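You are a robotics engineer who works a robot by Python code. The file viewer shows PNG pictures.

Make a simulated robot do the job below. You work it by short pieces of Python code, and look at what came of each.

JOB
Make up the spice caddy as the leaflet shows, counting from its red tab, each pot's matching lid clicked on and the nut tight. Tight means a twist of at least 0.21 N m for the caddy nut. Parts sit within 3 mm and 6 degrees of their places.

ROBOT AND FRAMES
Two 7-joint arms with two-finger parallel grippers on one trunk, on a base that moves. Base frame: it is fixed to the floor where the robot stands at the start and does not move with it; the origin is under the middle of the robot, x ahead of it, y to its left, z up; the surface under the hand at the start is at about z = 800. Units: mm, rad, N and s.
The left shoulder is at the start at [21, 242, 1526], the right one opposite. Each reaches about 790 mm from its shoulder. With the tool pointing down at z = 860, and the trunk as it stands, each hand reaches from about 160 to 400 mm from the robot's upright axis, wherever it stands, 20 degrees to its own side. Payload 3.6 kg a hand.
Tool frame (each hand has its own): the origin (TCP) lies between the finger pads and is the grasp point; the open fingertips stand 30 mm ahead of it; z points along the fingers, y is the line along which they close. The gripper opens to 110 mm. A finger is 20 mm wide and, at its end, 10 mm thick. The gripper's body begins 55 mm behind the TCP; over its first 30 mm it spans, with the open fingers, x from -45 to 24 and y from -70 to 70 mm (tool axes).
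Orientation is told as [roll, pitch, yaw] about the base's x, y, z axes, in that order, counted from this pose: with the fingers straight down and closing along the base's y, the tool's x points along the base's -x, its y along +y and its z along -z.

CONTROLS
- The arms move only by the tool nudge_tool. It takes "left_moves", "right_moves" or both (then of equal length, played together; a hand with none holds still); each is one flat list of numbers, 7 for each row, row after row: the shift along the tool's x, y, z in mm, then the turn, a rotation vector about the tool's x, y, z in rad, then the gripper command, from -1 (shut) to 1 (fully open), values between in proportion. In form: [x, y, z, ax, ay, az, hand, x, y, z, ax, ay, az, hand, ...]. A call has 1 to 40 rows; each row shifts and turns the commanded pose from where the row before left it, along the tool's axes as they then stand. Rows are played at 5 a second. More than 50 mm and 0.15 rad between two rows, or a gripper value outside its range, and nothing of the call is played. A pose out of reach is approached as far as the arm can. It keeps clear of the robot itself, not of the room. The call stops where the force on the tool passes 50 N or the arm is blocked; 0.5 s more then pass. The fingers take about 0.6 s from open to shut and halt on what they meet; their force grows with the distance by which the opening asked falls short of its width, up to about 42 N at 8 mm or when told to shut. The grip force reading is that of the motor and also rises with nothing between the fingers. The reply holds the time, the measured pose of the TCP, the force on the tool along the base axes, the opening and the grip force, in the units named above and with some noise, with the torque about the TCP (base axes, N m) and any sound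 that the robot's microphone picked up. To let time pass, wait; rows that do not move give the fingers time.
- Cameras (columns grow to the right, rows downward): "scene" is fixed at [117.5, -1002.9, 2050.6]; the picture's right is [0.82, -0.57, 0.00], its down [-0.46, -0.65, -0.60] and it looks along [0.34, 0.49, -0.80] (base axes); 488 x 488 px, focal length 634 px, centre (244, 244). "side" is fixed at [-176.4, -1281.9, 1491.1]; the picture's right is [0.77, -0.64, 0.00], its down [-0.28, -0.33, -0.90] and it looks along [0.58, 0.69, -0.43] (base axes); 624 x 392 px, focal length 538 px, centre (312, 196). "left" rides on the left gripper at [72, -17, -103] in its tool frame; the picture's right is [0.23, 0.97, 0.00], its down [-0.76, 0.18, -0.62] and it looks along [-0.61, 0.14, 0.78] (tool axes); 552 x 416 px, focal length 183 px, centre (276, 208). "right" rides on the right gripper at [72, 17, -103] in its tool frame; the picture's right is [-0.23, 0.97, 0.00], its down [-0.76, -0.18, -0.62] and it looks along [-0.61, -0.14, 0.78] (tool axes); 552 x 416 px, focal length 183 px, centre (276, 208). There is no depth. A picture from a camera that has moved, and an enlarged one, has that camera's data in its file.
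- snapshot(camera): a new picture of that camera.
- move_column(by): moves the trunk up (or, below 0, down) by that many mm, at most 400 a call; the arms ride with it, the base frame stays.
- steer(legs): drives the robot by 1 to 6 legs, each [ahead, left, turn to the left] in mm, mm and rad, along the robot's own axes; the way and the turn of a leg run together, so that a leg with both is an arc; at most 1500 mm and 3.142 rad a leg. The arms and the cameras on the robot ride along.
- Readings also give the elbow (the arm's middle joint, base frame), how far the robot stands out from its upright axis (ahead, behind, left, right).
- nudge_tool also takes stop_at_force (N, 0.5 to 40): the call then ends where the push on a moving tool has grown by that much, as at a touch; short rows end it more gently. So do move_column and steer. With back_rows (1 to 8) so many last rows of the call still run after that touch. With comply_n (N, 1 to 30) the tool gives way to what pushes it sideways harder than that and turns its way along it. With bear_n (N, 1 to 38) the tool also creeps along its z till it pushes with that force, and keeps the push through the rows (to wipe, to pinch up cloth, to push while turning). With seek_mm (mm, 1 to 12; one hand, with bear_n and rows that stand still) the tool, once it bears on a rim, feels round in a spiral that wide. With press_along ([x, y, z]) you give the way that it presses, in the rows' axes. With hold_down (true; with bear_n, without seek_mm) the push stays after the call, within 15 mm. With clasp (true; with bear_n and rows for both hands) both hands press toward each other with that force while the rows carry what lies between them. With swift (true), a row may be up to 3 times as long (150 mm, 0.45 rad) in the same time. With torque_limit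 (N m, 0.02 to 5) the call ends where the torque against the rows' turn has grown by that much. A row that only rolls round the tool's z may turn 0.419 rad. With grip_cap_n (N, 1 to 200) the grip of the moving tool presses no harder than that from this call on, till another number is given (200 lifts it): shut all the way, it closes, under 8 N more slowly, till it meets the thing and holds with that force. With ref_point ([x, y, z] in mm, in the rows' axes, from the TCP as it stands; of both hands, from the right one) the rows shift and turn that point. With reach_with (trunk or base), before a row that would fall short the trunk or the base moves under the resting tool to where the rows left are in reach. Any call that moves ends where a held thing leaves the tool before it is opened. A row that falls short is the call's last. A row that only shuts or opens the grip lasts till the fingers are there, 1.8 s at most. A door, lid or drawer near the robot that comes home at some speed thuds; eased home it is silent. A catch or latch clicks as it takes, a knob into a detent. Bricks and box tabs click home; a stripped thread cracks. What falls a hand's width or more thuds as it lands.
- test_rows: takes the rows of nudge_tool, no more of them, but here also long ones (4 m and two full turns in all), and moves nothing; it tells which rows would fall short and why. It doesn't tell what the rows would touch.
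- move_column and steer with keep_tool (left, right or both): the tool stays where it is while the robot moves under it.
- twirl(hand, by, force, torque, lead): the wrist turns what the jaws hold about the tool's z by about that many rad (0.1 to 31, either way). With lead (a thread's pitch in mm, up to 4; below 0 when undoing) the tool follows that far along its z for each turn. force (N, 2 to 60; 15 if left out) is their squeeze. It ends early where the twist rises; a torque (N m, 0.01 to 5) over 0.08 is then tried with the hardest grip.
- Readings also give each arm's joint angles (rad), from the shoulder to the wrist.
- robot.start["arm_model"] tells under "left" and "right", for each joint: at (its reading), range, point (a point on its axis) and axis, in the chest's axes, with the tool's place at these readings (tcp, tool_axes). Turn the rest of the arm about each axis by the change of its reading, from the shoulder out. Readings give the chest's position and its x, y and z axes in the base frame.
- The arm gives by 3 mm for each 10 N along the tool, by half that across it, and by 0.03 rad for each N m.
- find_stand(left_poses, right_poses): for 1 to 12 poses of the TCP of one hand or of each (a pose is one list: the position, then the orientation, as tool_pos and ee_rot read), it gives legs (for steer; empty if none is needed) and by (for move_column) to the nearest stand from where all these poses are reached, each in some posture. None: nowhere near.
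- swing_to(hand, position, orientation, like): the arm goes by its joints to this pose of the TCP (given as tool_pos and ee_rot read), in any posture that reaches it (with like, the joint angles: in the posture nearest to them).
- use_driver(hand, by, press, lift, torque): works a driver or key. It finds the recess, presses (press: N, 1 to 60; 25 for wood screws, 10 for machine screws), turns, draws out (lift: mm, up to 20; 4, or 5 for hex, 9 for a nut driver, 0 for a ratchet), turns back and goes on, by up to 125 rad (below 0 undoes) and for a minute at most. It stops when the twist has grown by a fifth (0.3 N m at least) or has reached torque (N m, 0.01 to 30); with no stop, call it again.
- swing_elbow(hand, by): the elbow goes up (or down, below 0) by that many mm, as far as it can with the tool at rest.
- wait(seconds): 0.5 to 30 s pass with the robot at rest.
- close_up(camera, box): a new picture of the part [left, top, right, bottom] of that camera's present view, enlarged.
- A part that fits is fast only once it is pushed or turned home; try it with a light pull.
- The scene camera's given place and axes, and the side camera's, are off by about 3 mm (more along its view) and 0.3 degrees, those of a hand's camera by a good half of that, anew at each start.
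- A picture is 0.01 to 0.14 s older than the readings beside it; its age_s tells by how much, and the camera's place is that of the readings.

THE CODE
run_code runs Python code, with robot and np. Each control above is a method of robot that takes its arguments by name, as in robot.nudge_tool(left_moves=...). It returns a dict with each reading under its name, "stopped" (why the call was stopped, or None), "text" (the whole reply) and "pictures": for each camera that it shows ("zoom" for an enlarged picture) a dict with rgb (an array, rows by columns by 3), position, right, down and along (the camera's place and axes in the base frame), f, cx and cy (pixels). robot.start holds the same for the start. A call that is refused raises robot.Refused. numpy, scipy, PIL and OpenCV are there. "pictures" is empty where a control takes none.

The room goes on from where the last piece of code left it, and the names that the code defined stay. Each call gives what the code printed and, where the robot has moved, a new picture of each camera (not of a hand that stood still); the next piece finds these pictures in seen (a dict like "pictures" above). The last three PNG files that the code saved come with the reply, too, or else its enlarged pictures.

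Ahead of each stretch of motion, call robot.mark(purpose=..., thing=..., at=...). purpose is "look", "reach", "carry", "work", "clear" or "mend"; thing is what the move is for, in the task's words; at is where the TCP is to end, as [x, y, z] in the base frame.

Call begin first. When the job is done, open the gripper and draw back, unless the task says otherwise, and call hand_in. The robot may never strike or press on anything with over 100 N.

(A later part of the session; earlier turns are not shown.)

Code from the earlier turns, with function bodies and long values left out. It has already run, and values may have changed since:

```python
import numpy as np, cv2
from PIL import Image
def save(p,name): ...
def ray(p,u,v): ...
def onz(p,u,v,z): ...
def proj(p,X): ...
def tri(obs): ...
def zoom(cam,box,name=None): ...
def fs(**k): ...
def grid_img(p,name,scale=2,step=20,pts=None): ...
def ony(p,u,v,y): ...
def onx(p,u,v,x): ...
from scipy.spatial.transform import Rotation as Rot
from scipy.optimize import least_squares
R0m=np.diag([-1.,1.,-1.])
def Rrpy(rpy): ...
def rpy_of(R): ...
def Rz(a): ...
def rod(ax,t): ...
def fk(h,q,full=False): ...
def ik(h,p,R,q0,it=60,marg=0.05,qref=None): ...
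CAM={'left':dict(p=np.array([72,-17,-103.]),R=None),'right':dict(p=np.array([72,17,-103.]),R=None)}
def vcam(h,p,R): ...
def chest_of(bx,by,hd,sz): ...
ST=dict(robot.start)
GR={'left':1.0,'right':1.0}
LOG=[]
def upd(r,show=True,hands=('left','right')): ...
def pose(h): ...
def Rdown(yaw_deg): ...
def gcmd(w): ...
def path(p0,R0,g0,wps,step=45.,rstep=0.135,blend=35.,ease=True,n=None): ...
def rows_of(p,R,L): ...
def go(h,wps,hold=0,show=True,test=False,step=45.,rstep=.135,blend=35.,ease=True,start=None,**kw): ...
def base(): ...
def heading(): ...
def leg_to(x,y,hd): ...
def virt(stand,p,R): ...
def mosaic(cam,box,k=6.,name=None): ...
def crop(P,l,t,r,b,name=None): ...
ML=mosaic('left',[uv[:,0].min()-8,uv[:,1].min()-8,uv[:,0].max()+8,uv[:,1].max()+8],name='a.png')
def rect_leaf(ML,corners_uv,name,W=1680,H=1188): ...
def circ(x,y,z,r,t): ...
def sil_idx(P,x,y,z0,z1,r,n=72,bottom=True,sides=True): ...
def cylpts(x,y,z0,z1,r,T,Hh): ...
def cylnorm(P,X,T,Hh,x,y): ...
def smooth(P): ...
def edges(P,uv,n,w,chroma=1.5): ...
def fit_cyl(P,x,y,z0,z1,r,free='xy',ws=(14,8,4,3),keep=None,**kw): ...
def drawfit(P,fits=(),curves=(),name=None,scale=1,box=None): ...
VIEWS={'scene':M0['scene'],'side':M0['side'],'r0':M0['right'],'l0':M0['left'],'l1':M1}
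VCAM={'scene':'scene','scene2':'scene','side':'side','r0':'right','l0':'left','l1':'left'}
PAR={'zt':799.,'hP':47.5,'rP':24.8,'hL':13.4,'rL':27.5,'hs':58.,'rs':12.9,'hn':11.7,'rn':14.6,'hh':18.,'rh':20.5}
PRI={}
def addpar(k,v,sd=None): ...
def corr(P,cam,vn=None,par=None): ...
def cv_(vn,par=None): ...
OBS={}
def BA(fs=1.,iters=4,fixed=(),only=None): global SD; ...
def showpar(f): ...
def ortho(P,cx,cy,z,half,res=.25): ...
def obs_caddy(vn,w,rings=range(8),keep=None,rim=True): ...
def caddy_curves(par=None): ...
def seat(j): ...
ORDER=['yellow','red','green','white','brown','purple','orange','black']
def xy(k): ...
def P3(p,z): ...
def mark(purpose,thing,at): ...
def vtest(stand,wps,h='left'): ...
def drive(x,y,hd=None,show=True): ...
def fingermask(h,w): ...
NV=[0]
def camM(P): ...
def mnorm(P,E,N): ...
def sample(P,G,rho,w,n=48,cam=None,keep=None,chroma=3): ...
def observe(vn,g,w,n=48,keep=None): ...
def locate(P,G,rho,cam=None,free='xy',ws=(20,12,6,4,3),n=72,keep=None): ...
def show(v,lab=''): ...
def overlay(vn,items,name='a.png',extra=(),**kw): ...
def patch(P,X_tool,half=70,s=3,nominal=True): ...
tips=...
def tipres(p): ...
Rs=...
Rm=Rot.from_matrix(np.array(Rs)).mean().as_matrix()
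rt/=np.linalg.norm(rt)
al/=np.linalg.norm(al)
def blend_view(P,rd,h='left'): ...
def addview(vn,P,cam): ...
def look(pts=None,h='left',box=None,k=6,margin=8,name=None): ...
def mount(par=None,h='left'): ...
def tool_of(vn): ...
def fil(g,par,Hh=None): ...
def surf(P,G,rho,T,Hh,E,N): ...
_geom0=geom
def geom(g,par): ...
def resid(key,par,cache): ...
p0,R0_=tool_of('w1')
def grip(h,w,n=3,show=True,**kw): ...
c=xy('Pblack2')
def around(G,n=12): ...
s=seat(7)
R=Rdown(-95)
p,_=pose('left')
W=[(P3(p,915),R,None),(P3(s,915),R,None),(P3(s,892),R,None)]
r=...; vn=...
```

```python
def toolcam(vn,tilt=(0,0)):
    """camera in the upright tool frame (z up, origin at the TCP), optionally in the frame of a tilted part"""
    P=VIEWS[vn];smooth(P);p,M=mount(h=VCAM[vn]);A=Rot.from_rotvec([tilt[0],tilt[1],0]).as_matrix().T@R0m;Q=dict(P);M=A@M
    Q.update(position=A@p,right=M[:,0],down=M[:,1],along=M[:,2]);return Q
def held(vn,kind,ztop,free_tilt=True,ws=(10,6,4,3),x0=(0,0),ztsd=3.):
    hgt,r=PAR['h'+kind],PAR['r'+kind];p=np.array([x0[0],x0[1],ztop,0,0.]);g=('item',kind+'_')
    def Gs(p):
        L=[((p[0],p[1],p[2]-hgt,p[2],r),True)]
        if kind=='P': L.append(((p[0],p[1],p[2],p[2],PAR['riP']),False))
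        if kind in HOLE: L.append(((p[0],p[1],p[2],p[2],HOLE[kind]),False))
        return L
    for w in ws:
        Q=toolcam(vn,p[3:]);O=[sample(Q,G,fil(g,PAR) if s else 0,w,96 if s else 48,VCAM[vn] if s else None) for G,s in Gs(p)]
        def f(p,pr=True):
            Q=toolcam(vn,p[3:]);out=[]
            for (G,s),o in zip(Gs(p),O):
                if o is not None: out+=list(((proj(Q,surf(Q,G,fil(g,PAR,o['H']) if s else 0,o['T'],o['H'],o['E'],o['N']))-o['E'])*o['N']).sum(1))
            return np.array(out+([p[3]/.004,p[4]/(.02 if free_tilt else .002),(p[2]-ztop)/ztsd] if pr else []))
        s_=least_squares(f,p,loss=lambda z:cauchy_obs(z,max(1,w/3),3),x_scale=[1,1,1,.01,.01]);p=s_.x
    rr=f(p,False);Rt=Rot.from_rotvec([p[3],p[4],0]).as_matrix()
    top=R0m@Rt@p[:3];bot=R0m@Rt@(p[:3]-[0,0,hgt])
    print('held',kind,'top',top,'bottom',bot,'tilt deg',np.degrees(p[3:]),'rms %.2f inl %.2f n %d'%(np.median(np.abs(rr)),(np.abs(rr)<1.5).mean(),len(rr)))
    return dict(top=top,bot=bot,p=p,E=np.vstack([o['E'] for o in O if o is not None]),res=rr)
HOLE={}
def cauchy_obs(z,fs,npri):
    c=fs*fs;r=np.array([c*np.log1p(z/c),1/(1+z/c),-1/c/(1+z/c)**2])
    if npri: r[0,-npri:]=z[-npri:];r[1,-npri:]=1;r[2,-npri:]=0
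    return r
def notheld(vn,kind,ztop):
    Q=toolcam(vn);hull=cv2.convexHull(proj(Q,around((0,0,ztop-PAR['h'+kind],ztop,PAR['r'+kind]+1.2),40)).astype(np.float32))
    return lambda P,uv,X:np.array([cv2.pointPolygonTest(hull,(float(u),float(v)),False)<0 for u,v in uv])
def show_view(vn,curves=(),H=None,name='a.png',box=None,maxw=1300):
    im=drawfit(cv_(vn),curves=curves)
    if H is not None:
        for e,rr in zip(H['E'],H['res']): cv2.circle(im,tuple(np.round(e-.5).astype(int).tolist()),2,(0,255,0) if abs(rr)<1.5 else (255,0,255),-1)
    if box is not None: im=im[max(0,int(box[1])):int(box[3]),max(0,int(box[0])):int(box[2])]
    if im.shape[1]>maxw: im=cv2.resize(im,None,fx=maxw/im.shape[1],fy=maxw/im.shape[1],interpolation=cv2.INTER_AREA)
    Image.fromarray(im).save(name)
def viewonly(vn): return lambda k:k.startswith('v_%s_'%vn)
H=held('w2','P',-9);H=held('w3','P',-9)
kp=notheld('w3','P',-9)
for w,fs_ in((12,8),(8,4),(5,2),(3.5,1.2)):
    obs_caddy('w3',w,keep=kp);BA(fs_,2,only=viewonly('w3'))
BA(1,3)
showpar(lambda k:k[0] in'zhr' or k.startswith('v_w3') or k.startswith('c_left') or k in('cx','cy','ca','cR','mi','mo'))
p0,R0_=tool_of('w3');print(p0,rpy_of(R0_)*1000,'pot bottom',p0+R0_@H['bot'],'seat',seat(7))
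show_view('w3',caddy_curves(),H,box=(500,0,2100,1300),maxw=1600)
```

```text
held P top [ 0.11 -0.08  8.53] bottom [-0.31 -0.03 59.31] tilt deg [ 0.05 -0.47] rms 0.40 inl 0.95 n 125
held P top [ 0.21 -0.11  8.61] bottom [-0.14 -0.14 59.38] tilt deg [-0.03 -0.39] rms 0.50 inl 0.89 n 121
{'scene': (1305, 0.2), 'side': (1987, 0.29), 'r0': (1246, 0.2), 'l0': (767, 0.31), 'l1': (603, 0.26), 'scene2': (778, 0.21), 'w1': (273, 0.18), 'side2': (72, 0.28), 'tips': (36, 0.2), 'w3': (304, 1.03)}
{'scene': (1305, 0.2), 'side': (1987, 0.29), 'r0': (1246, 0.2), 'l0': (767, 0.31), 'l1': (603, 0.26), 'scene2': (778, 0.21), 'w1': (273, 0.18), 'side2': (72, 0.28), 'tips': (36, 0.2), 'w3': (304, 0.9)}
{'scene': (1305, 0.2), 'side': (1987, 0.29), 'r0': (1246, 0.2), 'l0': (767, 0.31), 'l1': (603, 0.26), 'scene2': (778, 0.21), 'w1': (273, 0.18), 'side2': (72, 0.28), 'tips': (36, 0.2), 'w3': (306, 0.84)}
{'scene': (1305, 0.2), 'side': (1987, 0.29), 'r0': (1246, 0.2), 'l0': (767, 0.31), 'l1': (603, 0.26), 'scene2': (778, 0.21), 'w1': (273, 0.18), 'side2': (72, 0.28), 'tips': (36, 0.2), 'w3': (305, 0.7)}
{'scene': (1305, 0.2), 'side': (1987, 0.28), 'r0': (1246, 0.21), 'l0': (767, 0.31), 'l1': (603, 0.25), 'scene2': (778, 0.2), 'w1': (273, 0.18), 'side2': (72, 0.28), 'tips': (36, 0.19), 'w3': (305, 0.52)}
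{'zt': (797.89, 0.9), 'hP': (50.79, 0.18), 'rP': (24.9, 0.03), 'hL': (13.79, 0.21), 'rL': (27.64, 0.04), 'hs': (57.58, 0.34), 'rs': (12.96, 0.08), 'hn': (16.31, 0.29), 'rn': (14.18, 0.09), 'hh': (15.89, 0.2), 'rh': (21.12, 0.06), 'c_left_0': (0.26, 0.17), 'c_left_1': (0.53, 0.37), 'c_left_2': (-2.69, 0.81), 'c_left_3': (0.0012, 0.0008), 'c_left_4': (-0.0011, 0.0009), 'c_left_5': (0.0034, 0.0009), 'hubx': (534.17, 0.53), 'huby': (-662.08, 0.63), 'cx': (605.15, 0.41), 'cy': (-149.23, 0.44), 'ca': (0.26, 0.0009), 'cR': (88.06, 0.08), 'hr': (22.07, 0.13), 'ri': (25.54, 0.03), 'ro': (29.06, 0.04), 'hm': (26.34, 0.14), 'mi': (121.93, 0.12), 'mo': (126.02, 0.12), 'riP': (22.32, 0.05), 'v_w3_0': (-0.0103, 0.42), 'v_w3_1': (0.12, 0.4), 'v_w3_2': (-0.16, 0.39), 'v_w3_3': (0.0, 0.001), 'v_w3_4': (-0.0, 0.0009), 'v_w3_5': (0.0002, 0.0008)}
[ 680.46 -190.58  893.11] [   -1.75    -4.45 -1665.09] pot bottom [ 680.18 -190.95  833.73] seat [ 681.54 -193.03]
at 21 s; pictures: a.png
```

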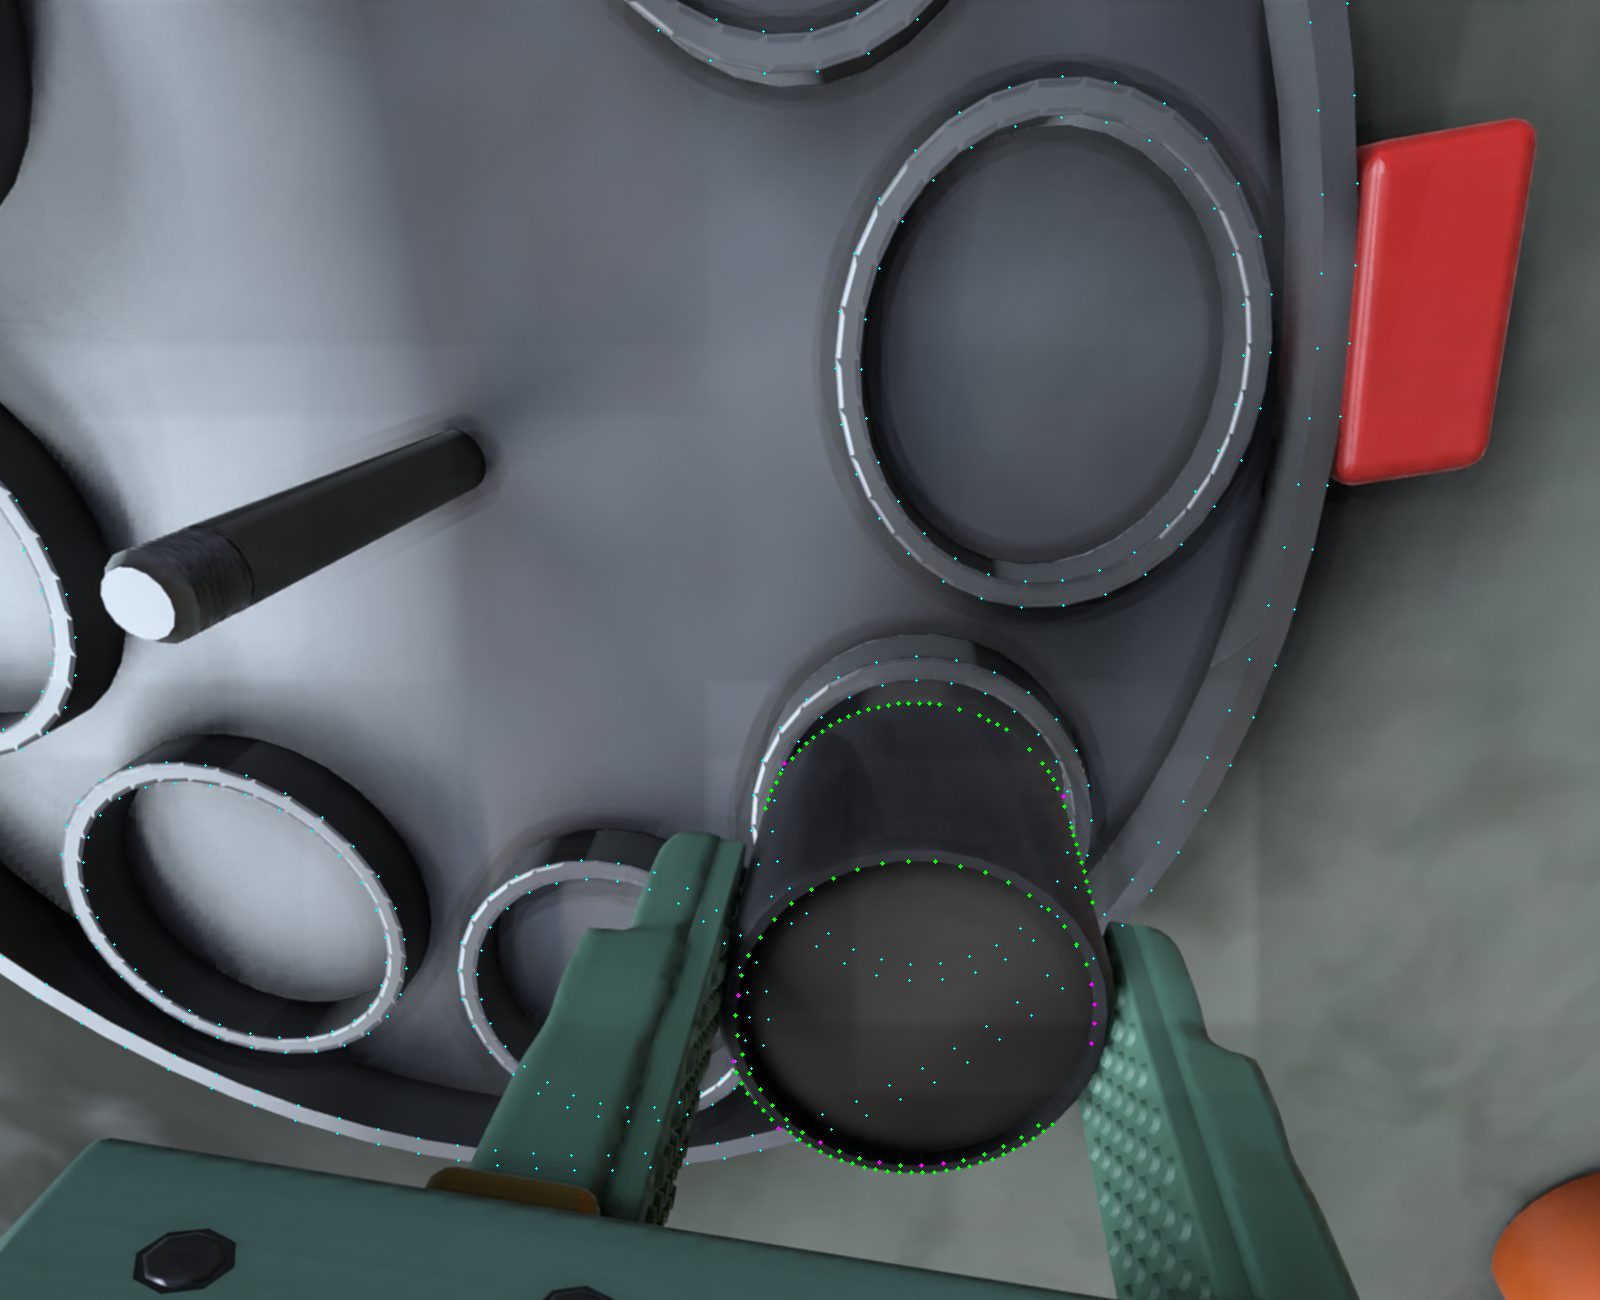

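```python
def lower_to(vn,H,target,zbot,yaw,over=2.,f=6,first=6,step=9,h='left'):
    p0,R0_=tool_of(vn);R=Rdown(yaw);o=R@H['bot'];c=np.array(target)-o[:2];z=zbot-o[2]
    print('correction',c-p0[:2],'end z',z)
    return go(h,[(P3(c,p0[2]-first),R,None),(P3(c,z-over),R,None)],start=(p0,R0_),step=step,blend=3,stop_at_force=f)
r=lower_to('w3',H,seat(7),PAR['zt']+6,-95)
```

```text
correction [ 1.24 -2.33] end z 863.2734249573609
t 23.2 stopped: stopped in row 6 (left hand): the force on the tool changed by as much as was asked; the commanded pose now lies on the row's line, as far along as the tool got base [228.2, -194.7, -1.11] chest z 1250.4
  left [681.6, -194.0, 866.5] [0.002, 0.002, -1.653] F [0.9, 0.6, 3.8] T [0.02, -0.03, -0.01] w 48.8 24.8 el [764.3, -32.2, 1284.2] q [-0.319, 1.778, -0.604, 2.321, 1.091, -0.859, 0.735]
   > left joints allow a turn about the tool's z of: [5.411, -2.269]
   > stopped in row 6 (left hand): the force on the tool changed by as much as was asked; the commanded pose now lies on the row's line, as far along as the tool got
at 23 s; pictures: scene, left, side
```

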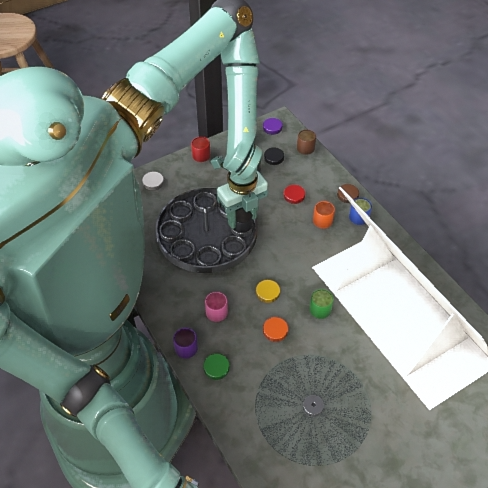

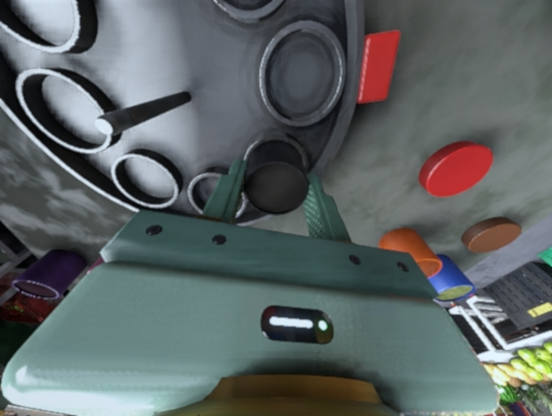

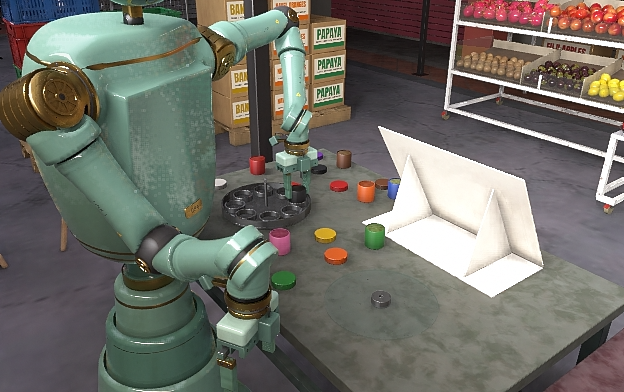

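```python
import io,contextlib
def quiet(f,*a,**k):
    with contextlib.redirect_stdout(io.StringIO()): return f(*a,**k)
def fit_view_caddy(vn,keep=None,rings=range(8),full=False):
    for w,fs_ in((14,8),(8,4),(5,2),(3.5,1.2)):
        obs_caddy(vn,w,rings=rings,keep=keep);quiet(BA,fs_,2,only=viewonly(vn))
    if full: quiet(BA,1,2)
    rr=np.concatenate([resid(k,PAR,{}) for k in OBS if k[0]==vn])
    print(vn,'caddy fit n %d med %.2f'%(len(rr),np.median(np.abs(rr))),'view corr',np.array([PAR['v_%s_%d'%(vn,i)]*(1 if i<3 else 1000) for i in range(6)]))
vn=look(box=[60,10,360,230]);H=held(vn,'P',-9);fit_view_caddy(vn,notheld(vn,'P',-9),full=True)
p0,R0_=tool_of(vn);print(p0,'pot bottom',p0+R0_@H['bot'],'seat',seat(7),PAR['zt'])
# floor height from the rings' lower edges
for v_ in('w3',vn):
    Q=cv_(v_)
    for j in(0,5,6):
        c=seat(j);a0=np.arctan2(*(Q['position'][:2]-c)[::-1])
        kp=lambda P,uv,X:np.cos(np.arctan2(X[:,1]-c[1],X[:,0]-c[0])-a0)<-.5
        o=locate(Q,(c[0],c[1],806,806,25.7),0,'left',free='z',ws=(8,5,3),keep=kp);show(o,'floor %s %d'%(v_,j))
show_view(vn,caddy_curves(),H)
```

```text
held P top [ 0.24 -0.08  8.68] bottom [ 0.3  -0.23 59.47] tilt deg [-0.16  0.06] rms 0.91 inl 0.61 n 107
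w4 caddy fit n 214 med 0.38 view corr [-0.01 -0.55  0.41  0.38 -0.17  0.82]
[ 681.68 -193.72  865.87] pot bottom [ 681.57 -193.21  806.4 ] seat [ 681.56 -193.08] 798.0856353677971
floor w3 0 690.15 -126.23 z 806.23..806.23 r 25.70 rms 0.36 inl 0.96 n 24
floor w3 5 561.38 -225.67 z 806.46..806.46 r 25.70 rms 0.11 inl 1.00 n 17
floor w3 6 none
floor w4 0 690.15 -126.23 z 806.16..806.16 r 25.70 rms 0.37 inl 1.00 n 24
floor w4 5 561.38 -225.67 z 806.36..806.36 r 25.70 rms 0.32 inl 1.00 n 16
floor w4 6 none
at 23 s; pictures: a.png
```

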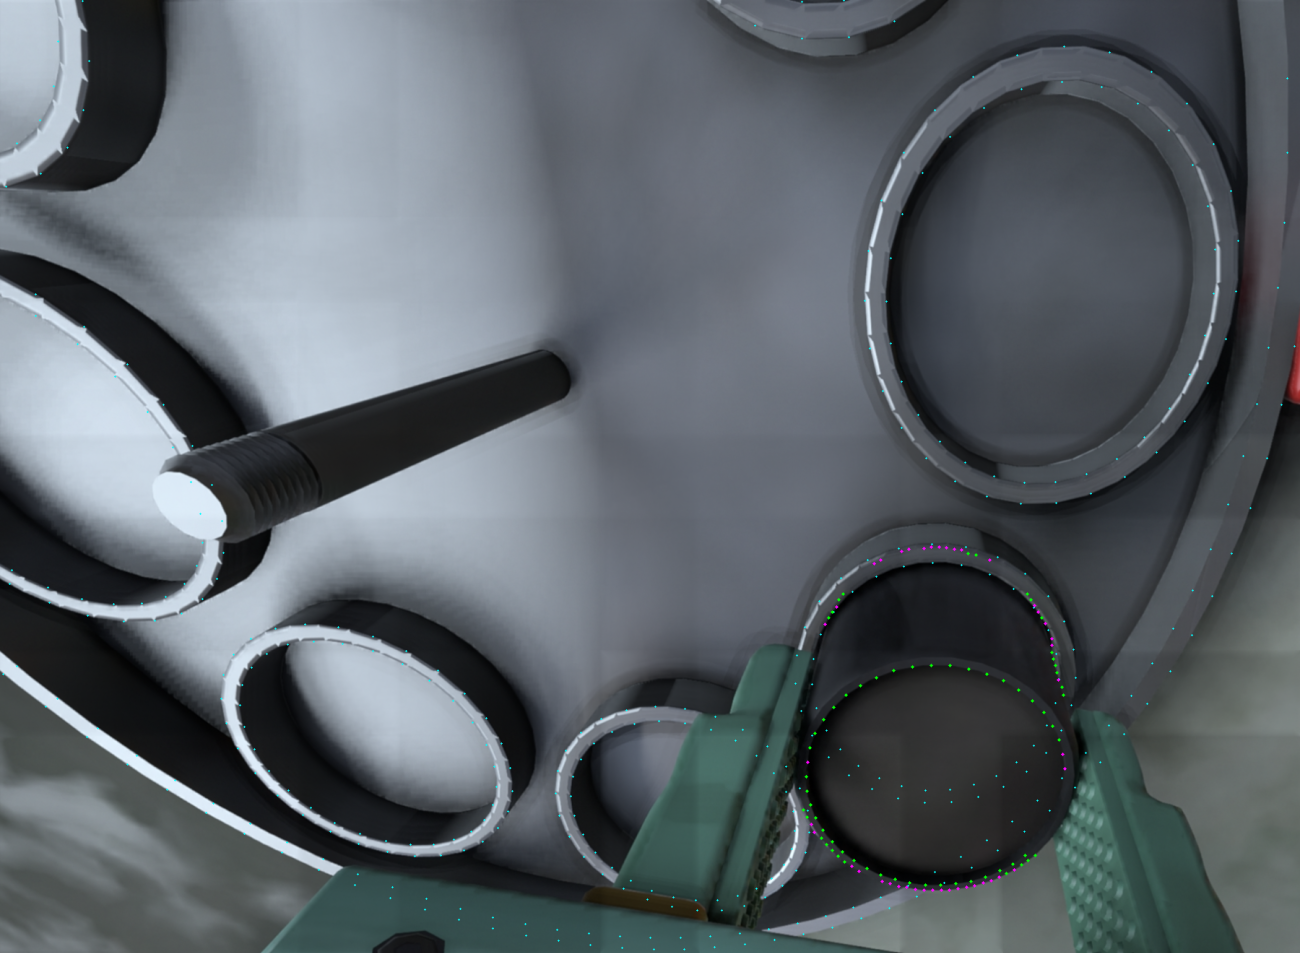

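```python
ZF=806.3
def release(thing,w,h='left',show=False):
    p,_=pose(h);mark('clear',thing,p);return grip(h,w,n=2,show=show)
def find_item(vn,k,upd_=True):
    """check that a part is where it was, then tie this view into the model"""
    G=geom(('item',k),PAR);v=locate(cv_(vn),G,fil(('item',k),PAR),VCAM[vn],ws=(22,14,8,4,3));show(v,k+' model '+str(xy(k)))
    if v is None or v['inl']<.6 or np.hypot(v['x']-G[0],v['y']-G[1])>4: print('!! check');return False
    P=VIEWS[vn];M=camM(P);d=M.T@np.array([G[0]-v['x'],G[1]-v['y'],0])
    for i in range(3): PAR['v_%s_%d'%(vn,i)]+=d[i]
    for w in(5,3):
        observe(vn,('item',k),w,n=72)
        if k[0]=='P': observe(vn,('mouth',k),w)
        quiet(BA,1.2,2,only=lambda n:n.startswith('v_%s_'%vn) or n in(k+'x',k+'y'))
    quiet(BA,1,2);p0,R0_=tool_of(vn)
    print('  tool',p0,'part',xy(k),'in tool',R0_.T@(P3(xy(k),PAR['zt']+PAR['h'+k[0]])-p0),'zt %.2f'%PAR['zt']);return True
def see_item(k,margin=14):
    vn=look(around(geom(('item',k),PAR)),margin=margin);ok=find_item(vn,k);overlay(vn,[k]);return vn,ok
release('black pot',62)
k='Pbrown';c=xy(k);R=Rdown(-75);p,_=pose('left')
mark('reach','brown pot',P3(c,858))
r=go('left',[(P3(p,910),pose('left')[1],gcmd(62)),(P3(c,910),R,gcmd(70)),(P3(c,898),R,gcmd(70))],blend=18)
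vn,ok=see_item(k)
```

```text
t 26.6 stopped: None base [228.2, -194.7, -1.11] chest z 1253.1
  left [992.9, -59.7, 895.1] [-0.006, 0.001, -1.308] F [-0.1, -0.4, 0.0] T [0.02, 0.01, 0.01] w 69.7 0.2 el [754.7, -12.0, 1246.6] q [0.164, 1.628, -0.925, 0.995, 2.477, -1.089, -0.717]
   > left joints allow a turn about the tool's z of: [2.269, -3.84]
Pbrown model [991.53 -57.41] 991.34 -58.25 z 798.09..848.88 r 24.89 rms 0.41 inl 0.96 n 96
  tool [992.53 -58.76 895.19] part [991.43 -57.63] in tool [ 1.28 -0.5  46.29] zt 798.16
at 27 s; pictures: scene, left, side, a.png
```

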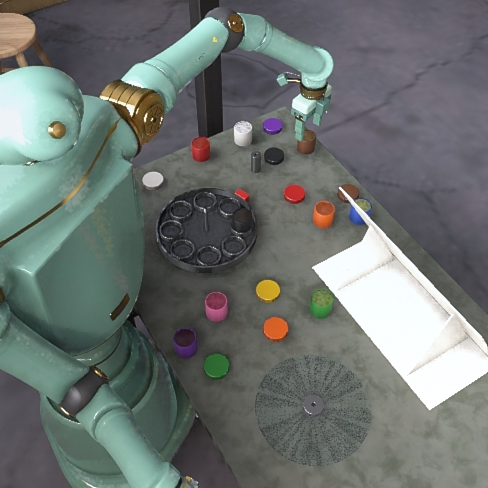

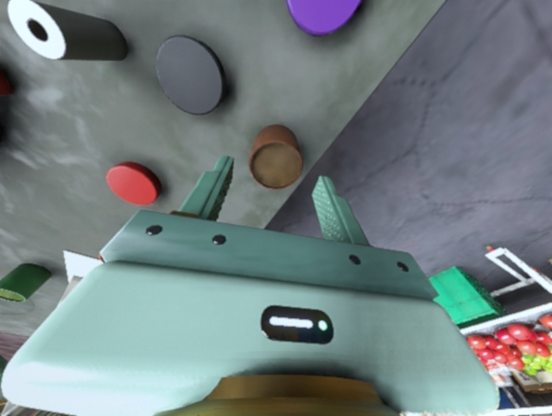

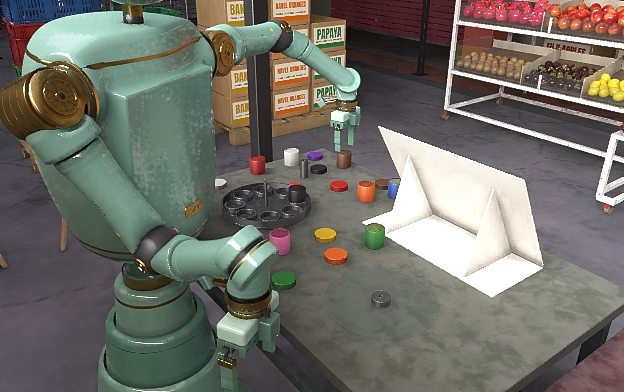

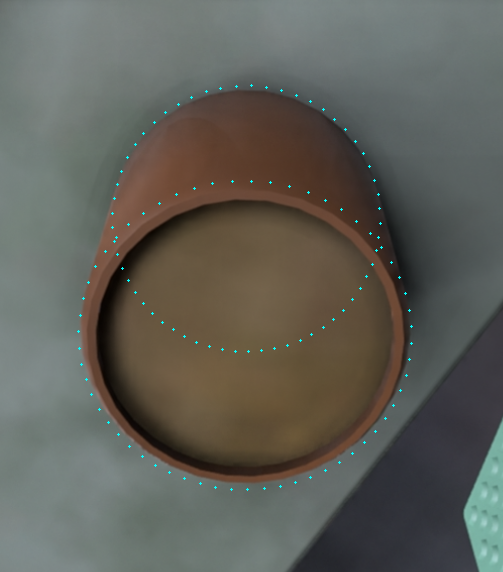

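```python
def pick(vn,k,yaw,z,wopen,wgrip,thing,h='left'):
    c=xy(k);R=Rdown(yaw);p0,R0_=tool_of(vn);mark('reach',thing,P3(c,z))
    go(h,[(P3(c,z+(p0[2]-z)*.5),R,gcmd(wopen)),(P3(c,z),R,gcmd(wopen))],start=(p0,R0_),step=24,blend=8,show=False)
    r=grip(h,wgrip);return r
def hover_pot(j,box=[60,10,440,240],rings=range(8)):
    vn=look(box=box);H=held(vn,'P',-8.7);kp=both(notheld(vn,'P',-8.7),notpots(vn));fit_view_caddy(vn,kp,rings=rings,full=True)
    p0,R0_=tool_of(vn);print(p0,'pot bottom',p0+R0_@H['bot'],'seat',seat(j));show_view(vn,caddy_curves(),H,maxw=1100);return vn,H
SEATED={7:'black'};LIDDED=set()
def both(a,b): return lambda P,uv,X:a(P,uv,X)&b(P,uv,X)
def notpots(vn,skip=()):
    Q=cv_(vn);hs=[]
    for j in SEATED:
        if j in skip: continue
        X=around((*seat(j),ZF+14,ZF+51+(5 if j in LIDDED else 0),25.+(3 if j in LIDDED else 0)),40)
        if ((X-Q['position'])@Q['along']).min()>5: hs.append(cv2.convexHull(proj(Q,X).astype(np.float32)))
    return lambda P,uv,X:np.array([all(cv2.pointPolygonTest(h_,(float(u),float(v)),True)<-4 for h_ in hs) for u,v in uv])
r=pick(vn,'Pbrown',-75,858,66,43,'brown pot')
assert 46<ST['left_grip_width']<51
s=seat(4);R=Rdown(-75);p,_=pose('left')
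mark('carry','brown pot',P3(s,866))
go('left',[(P3(p,895),R,None),(P3(p+[-45,-10,0],940),R,None)],step=35,blend=20,show=False)
drive(40,-250)
W=[(P3([660,-140],968),R,None),(P3(s,968),R,None),(P3(s,893),R,None)]
r=go('left',W,test=True,step=40)
if 'every row' in r['text']:
    r=go('left',W,step=40,blend=35)
    vn,H=hover_pot(4)
```

```text
t 29.1 stopped: None base [228.2, -194.7, -1.11] chest z 1253.1
  left [992.8, -58.0, 859.8] [0.0, -0.003, -1.306] F [0.6, -0.1, 0.6] T [0.03, -0.01, 0.01] w 48.3 24.8 el [757.9, -15.3, 1212.9] q [0.175, 1.524, -0.913, 0.906, 2.419, -1.066, -0.747]
   > left joints allow a turn about the tool's z of: [2.269, -3.665]
t 32.5 stopped: None base [36.8, -248.5, -1.117] chest z 1252.0
  left [755.4, -123.3, 940.7] [0.005, -0.003, -1.317] F [-0.6, 0.1, -0.6] T [0.04, 0.0, -0.04] w 48.3 24.6 el [552.7, -64.8, 1329.8] q [0.136, 1.913, -1.08, 1.401, 2.562, -0.846, -0.719]
10 rows: every row is in reach
t 35.1 stopped: None base [37.2, -248.4, -1.117] chest z 1252.0
  left [522.1, -173.3, 892.8] [-0.002, -0.001, -1.309] F [0.3, 0.5, -0.3] T [-0.04, 0.0, 0.0] w 48.3 25.0 el [565.1, -248.2, 1359.7] q [-0.829, 2.365, -0.761, 2.313, 2.29, 0.433, -0.607]
   > left joints allow a turn about the tool's z of: [2.618, -4.189]
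held P top [-0.99 -0.07 10.59] bottom [-0.93 -0.15 61.33] tilt deg [-0.09  0.06] rms 0.49 inl 0.86 n 131
w6 caddy fit n 295 med 0.20 view corr [ 0.19 -0.14 -0.24  0.43  0.23 -0.35]
[ 521.9  -172.77  892.32] pot bottom [ 521.94 -173.78  830.99] seat [ 520.18 -172.45]
at 35 s; pictures: scene, right, left, side, a.png
```

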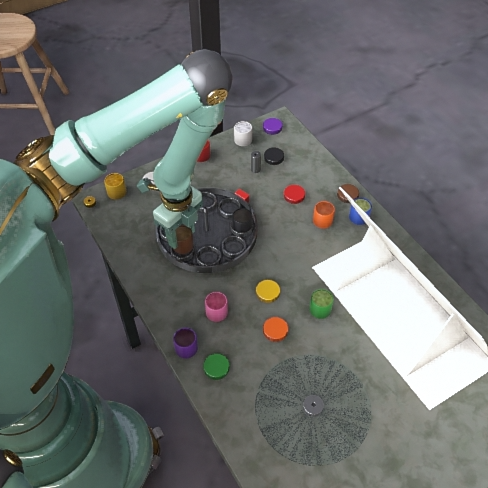

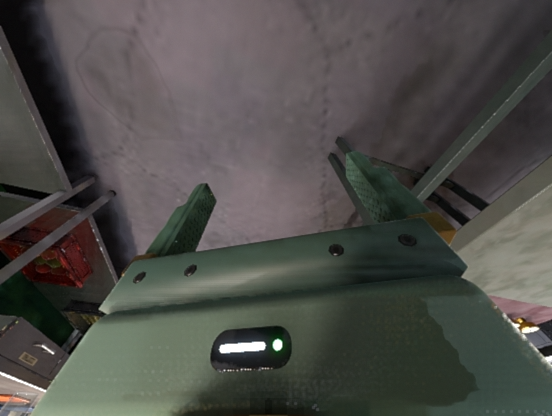

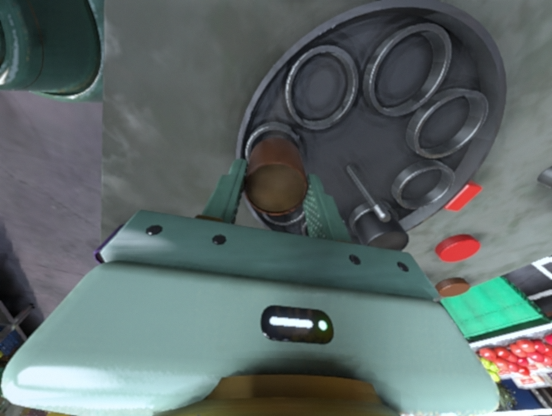

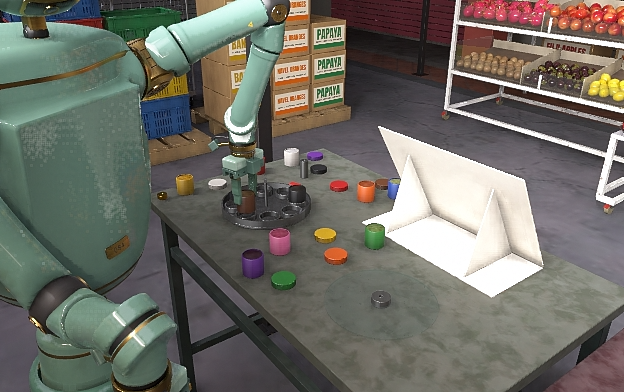

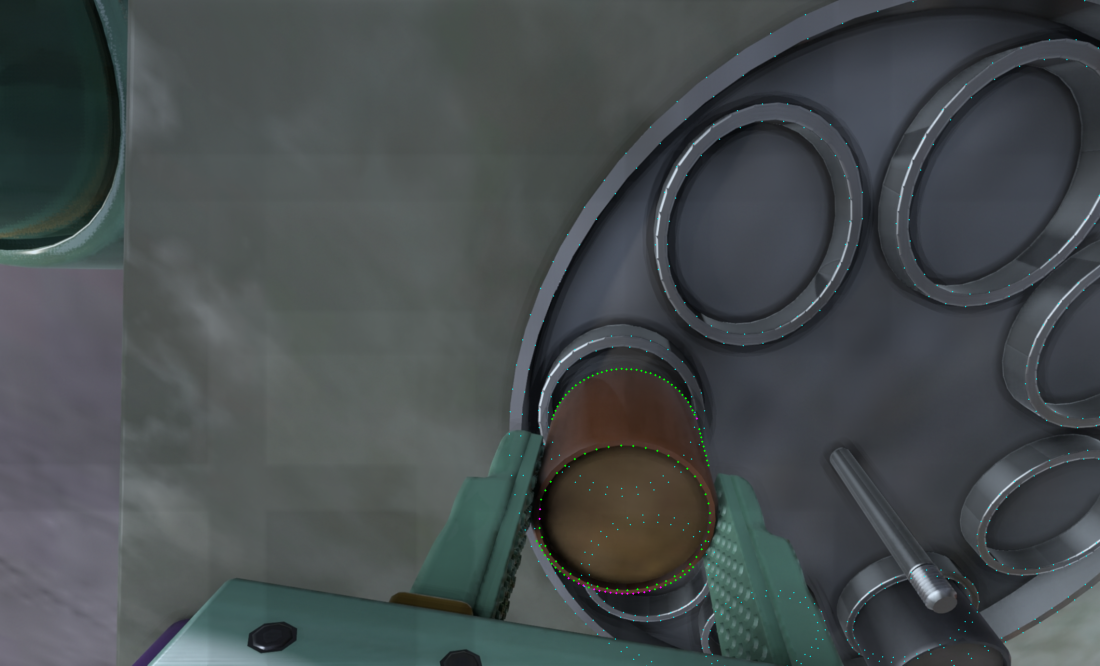

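```python
def fkw(rd,h='left'):
    b=rd['robot x, y, heading'];A=np.array(rd['chest axes']).T;p,R=fk(h,np.array(rd[h+'_joint angles']));return np.array(rd['chest position'])+A@p
for rd in LOG[-8:]: print(rd['time_s'],rd['left_tool_pos'],fkw(rd),rd['chest position'],rd['chest axes'][2])
r=upd(robot.wait(seconds=.5),hands=('left',));print(fkw(r))
vn,H=hover_pot(4,box=[215,10,450,230])
```

```text
23.2 [681.6, -194.0, 866.5] [ 682.47 -193.52  866.21] [243.7, -223.6, 1250.4] [0.0427, -0.0864, 0.9953]
23.9 [681.8, -194.2, 866.1] [ 682.89 -194.23  866.14] [243.9, -223.8, 1250.4] [0.0429, -0.0865, 0.9953]
26.6 [992.9, -59.7, 895.1] [993.   -59.03 897.13] [243.6, -224.1, 1253.1] [0.0426, -0.0857, 0.9954]
27.8 [992.7, -58.2, 860.0] [992.24 -57.24 861.87] [243.6, -224.2, 1253.1] [0.0426, -0.0858, 0.9954]
29.1 [992.8, -58.0, 859.8] [992.   -57.38 861.52] [243.4, -224.2, 1253.1] [0.0425, -0.0857, 0.9954]
30.5 [945.6, -65.9, 940.2] [946.63 -66.24 942.34] [243.6, -224.2, 1253.1] [0.0426, -0.0858, 0.9954]
32.5 [755.4, -123.3, 940.7] [ 756.5  -122.22  941.3 ] [52.2, -279.0, 1252.0] [0.0418, -0.0861, 0.9954]
35.1 [522.1, -173.3, 892.8] [ 521.07 -174.2   892.98] [52.6, -280.2, 1252.0] [0.0424, -0.0857, 0.9954]
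t 35.6 stopped: None base [37.2, -248.4, -1.117] chest z 1252.0
  left [522.4, -173.6, 892.5] [-0.002, -0.001, -1.309] F [-0.1, 0.3, -0.8] T [0.05, 0.01, 0.0] w 48.3 25.1 el [565.1, -248.2, 1359.7] q [-0.831, 2.365, -0.761, 2.311, 2.292, 0.433, -0.607]
[ 521.83 -173.57  892.71]
held P top [-0.97 -0.07 10.56] bottom [-0.91 -0.14 61.3 ] tilt deg [-0.08  0.07] rms 0.46 inl 0.90 n 131
w7 caddy fit n 325 med 0.22 view corr [ 0.16 -0.05 -0.42  0.43  0.15 -0.24]
[ 522.15 -173.05  892.27] pot bottom [ 522.2  -174.03  830.97] seat [ 520.18 -172.5 ]
at 36 s; pictures: scene, side, a.png
```

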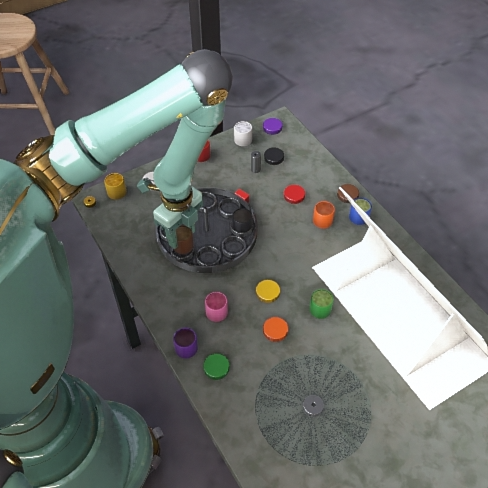

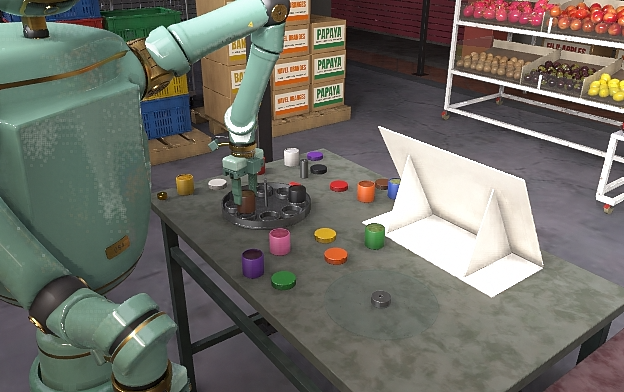

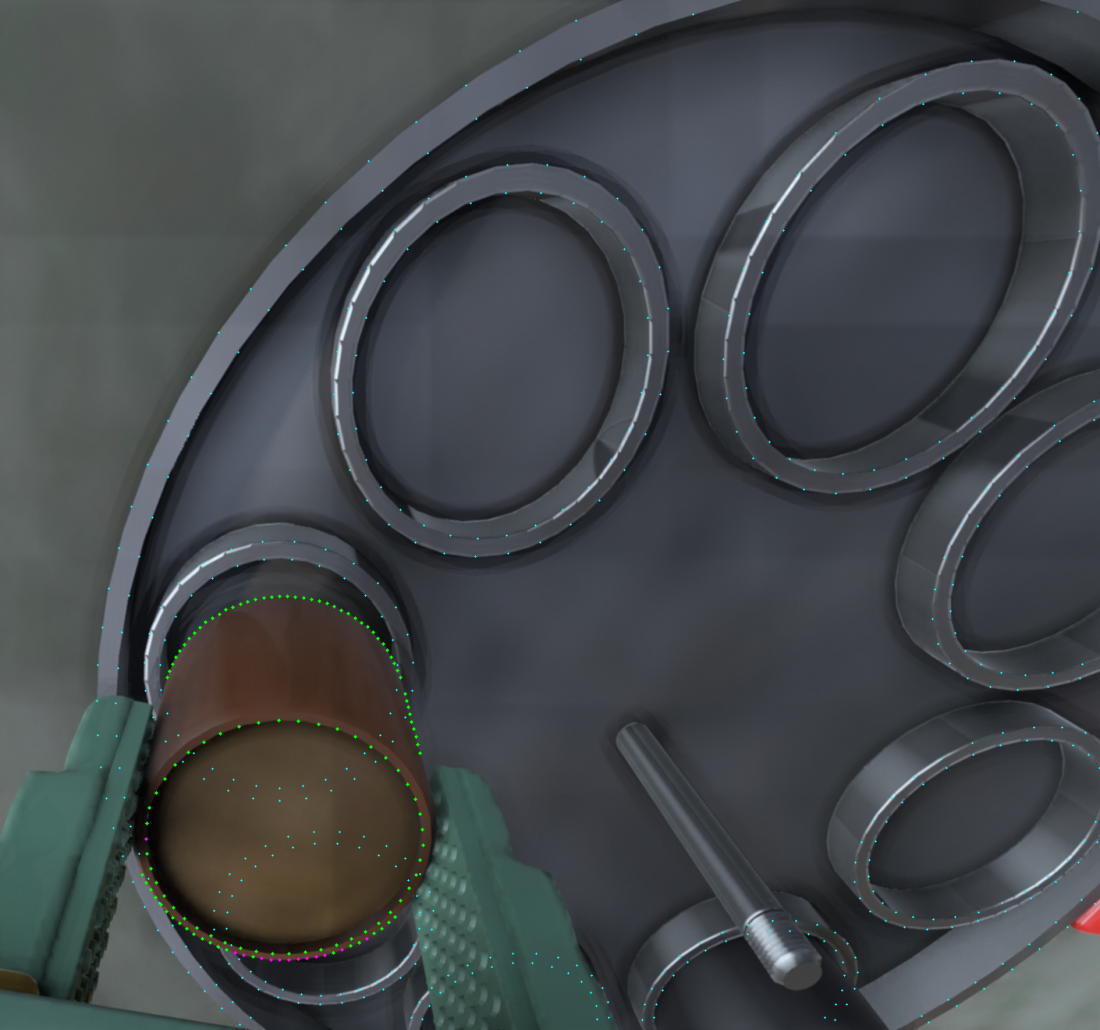

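```python
def seat_pot(vn,H,j,yaw):
    r=lower_to(vn,H,seat(j),ZF,yaw,over=2.5,f=5,first=5)
    p,R=pose('left');b=p+R@H['bot'];print('pot bottom',b,'seat',seat(j))
    ok=b[2]<ZF+2.2 and np.hypot(*(b[:2]-seat(j)))<2.5
    if ok: SEATED[j]=ORDER[j]
    else: print('!! not seated')
    return ok
def travel(k,yaw,wopen,zh,thing,zg,zt=912,via=(),h='left',dry=False):
    c=xy(k);R=Rdown(yaw);p,Rp=pose(h)
    W=[(P3(p,zt),Rp,GR[h])]+[(np.array(v,float),None,None) for v in via]+[(P3(c,max(zt,zh+10)),R,gcmd(wopen)),(P3(c,zh),R,gcmd(wopen))]
    r=go(h,W,test=True)
    if 'every row' not in r['text'] or dry: return None,False
    mark('reach',thing,P3(c,zg));go(h,W,blend=18)
    return see_item(k)
if seat_pot(vn,H,4,-75):
    release('brown pot',62)
    vn,ok=travel('Ppurple',-50,70,898,'purple pot',858)
```

```text
correction [-2.07  1.47] end z 867.6037178625368
t 37.5 stopped: stopped in row 5 (left hand): the force on the tool changed by as much as was asked; the commanded pose now lies on the row's line, as far along as the tool got base [37.2, -248.4, -1.117] chest z 1252.0
  left [519.6, -170.4, 868.2] [-0.001, -0.003, -1.309] F [0.6, -0.8, 0.3] T [-0.08, -0.02, 0.0] w 48.3 25.2 el [570.3, -250.5, 1332.0] q [-0.958, 2.33, -0.674, 2.264, 2.321, 0.492, -0.649]
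   > left joints allow a turn about the tool's z of: [2.618, -4.189]
   > stopped in row 5 (left hand): the force on the tool changed by as much as was asked; the commanded pose now lies on the row's line, as far along as the tool got
pot bottom [ 519.68 -171.51  806.9 ] seat [ 520.18 -172.5 ]
9 rows: left hand would fall short: row 4, 5, 6, 7, 8 (row 4: joint 2, 4, 5 at its end (1 is at the shoulder); short by 5.0 mm and 0.017 rad; another posture of the arm reaches the last pose; with reach_with the robot looks for a place from which the rows are in reach)
at 38 s; pictures: scene, left, side
```

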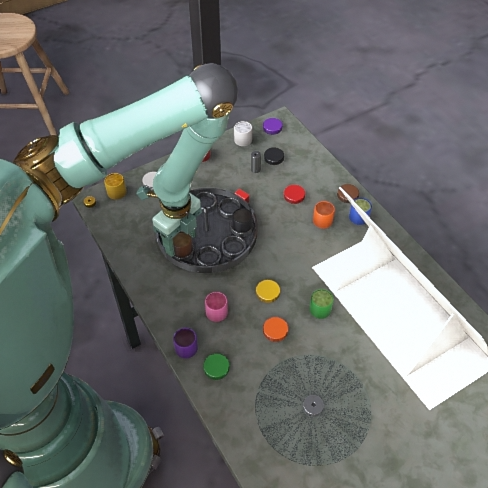

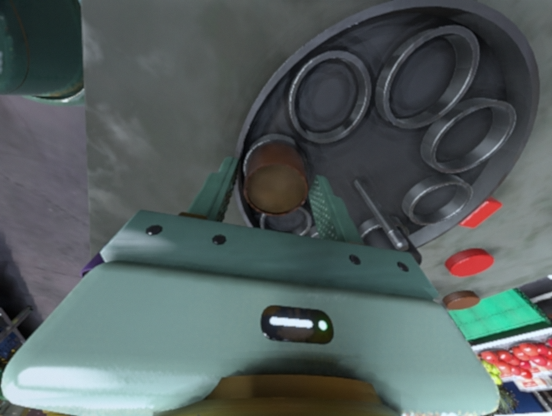

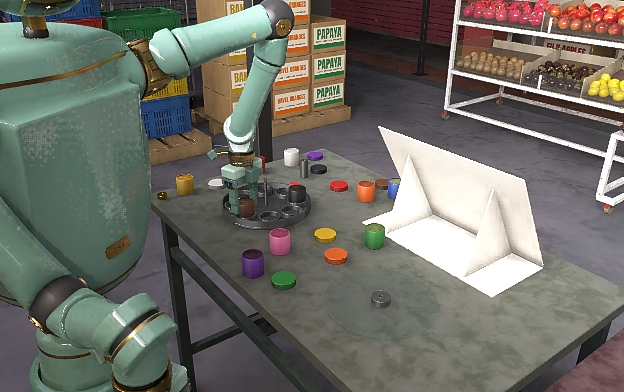

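```python
def ltest(wps,h='left',label=''):
    p,R=pose(h);rows=rows_of(p,R,[(np.array(a,float),Rdown(y),GR[h]) for a,y in wps]);r=robot.test_rows(**{h+'_moves':rows});print(label,r['text'])
def job(k,j,y1,y2,zc=935):
    return [(P3(xy(k),912),y1),(P3(xy(k),858),y1),(P3(xy(k),zc),y1),(P3(seat(j),zc),y2),(P3(seat(j),866),y2),(P3(seat(j),912),y2)]
p,_=pose('left');up=[(P3(p,912),-75)]
ltest(up+job('Pgreen',2,-30,-10),label='green')
ltest(up+job('Pred',1,-50,-50),label='red')
ltest(up+job('Pyellow',0,-75,-75),label='yellow')
ltest(up+[(P3([530,-300],905),-60)]+job('Ppurple',5,-50,-50),label='purple via')
ltest(up+job('Pgreen',2,-30,-10)+job('Pyellow',0,-50,-60)+job('Pred',1,-50,-50)+[(P3([600,-300],905),-50)]+job('Ppurple',5,-50,-50,915),label='all')
ltest(up+job('Pyellow',0,-75,-75)+job('Pred',1,-50,-50)+job('Pgreen',2,-30,-10)+[(P3([550,-300],905),-50)]+job('Ppurple',5,-50,-50,915),label='all2')
print(ST['chest axes'],ST['chest position'],ST['trunk travel left (down, up)'])
```

```text
green left hand would fall short: row 3, 4 (row 3: joint 1, 5 at its end (1 is at the shoulder); short by 55.0 mm and 0.0 rad; another posture of the arm reaches the last pose; with reach_with the robot looks for a place from which the rows are in reach)
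red every row is in reach
yellow every row is in reach
purple via left hand would fall short: row 3, 4, 5, 6 (row 3: joint 2, 5 at its end (1 is at the shoulder); short by 170.0 mm and 0.192 rad; another posture of the arm reaches the last pose; with reach_with the robot looks for a place from which the rows are in reach)
all left hand would fall short: row 3, 4 (row 3: joint 1, 5 at its end (1 is at the shoulder); short by 55.0 mm and 0.0 rad; another posture of the arm reaches the last pose; with reach_with the robot looks for a place from which the rows are in reach)
all2 left hand would fall short: row 14, 15, 16, 17, 22 (row 14: joint 2, 7 at its end (1 is at the shoulder); short by 49.0 mm and 0.052 rad; another posture of the arm reaches the last pose; with reach_with the robot looks for a place from which the rows are in reach)
[[0.4395, -0.8932, -0.0955], [0.8973, 0.4415, -0.0001], [0.0423, -0.0856, 0.9954]] [52.5, -280.2, 1252.0] [-366.0, 398.0]
at 38 s; pictures: scene, side
```

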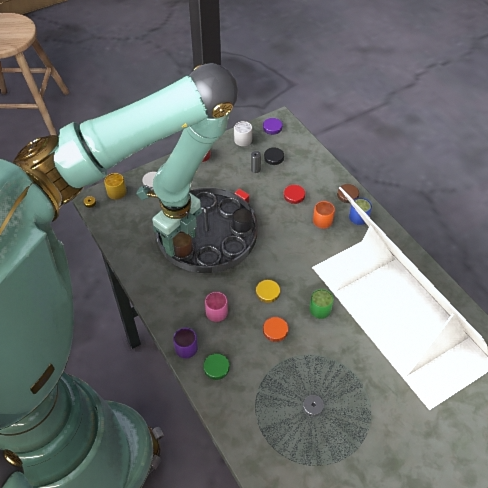

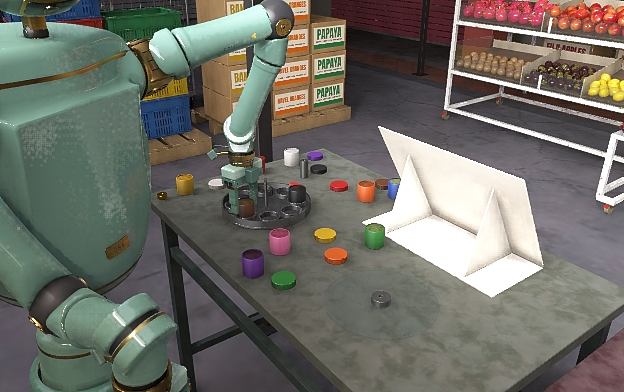

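```python
vn,ok=travel('Pyellow',-75,70,898,'yellow pot',858)
```

```text
9 rows: every row is in reach
t 40.5 stopped: None base [37.2, -248.4, -1.117] chest z 1252.0
  left [482.2, 96.8, 897.9] [0.0, 0.004, -1.31] F [-0.6, 0.1, 0.4] T [0.02, 0.0, -0.01] w 69.6 0.1 el [571.2, -86.5, 1296.8] q [-0.593, 1.85, -1.651, 1.95, 1.424, 0.89, -0.581]
   > left joints allow a turn about the tool's z of: [2.443, -3.491]
Pyellow model [481.74  96.54] 482.34 97.67 z 798.14..848.89 r 24.89 rms 0.77 inl 0.83 n 96
  tool [481.88  96.24 897.39] part [481.92  96.73] in tool [ 0.23  0.16 48.69] zt 797.98
at 41 s; pictures: scene, left, side, a.png
```

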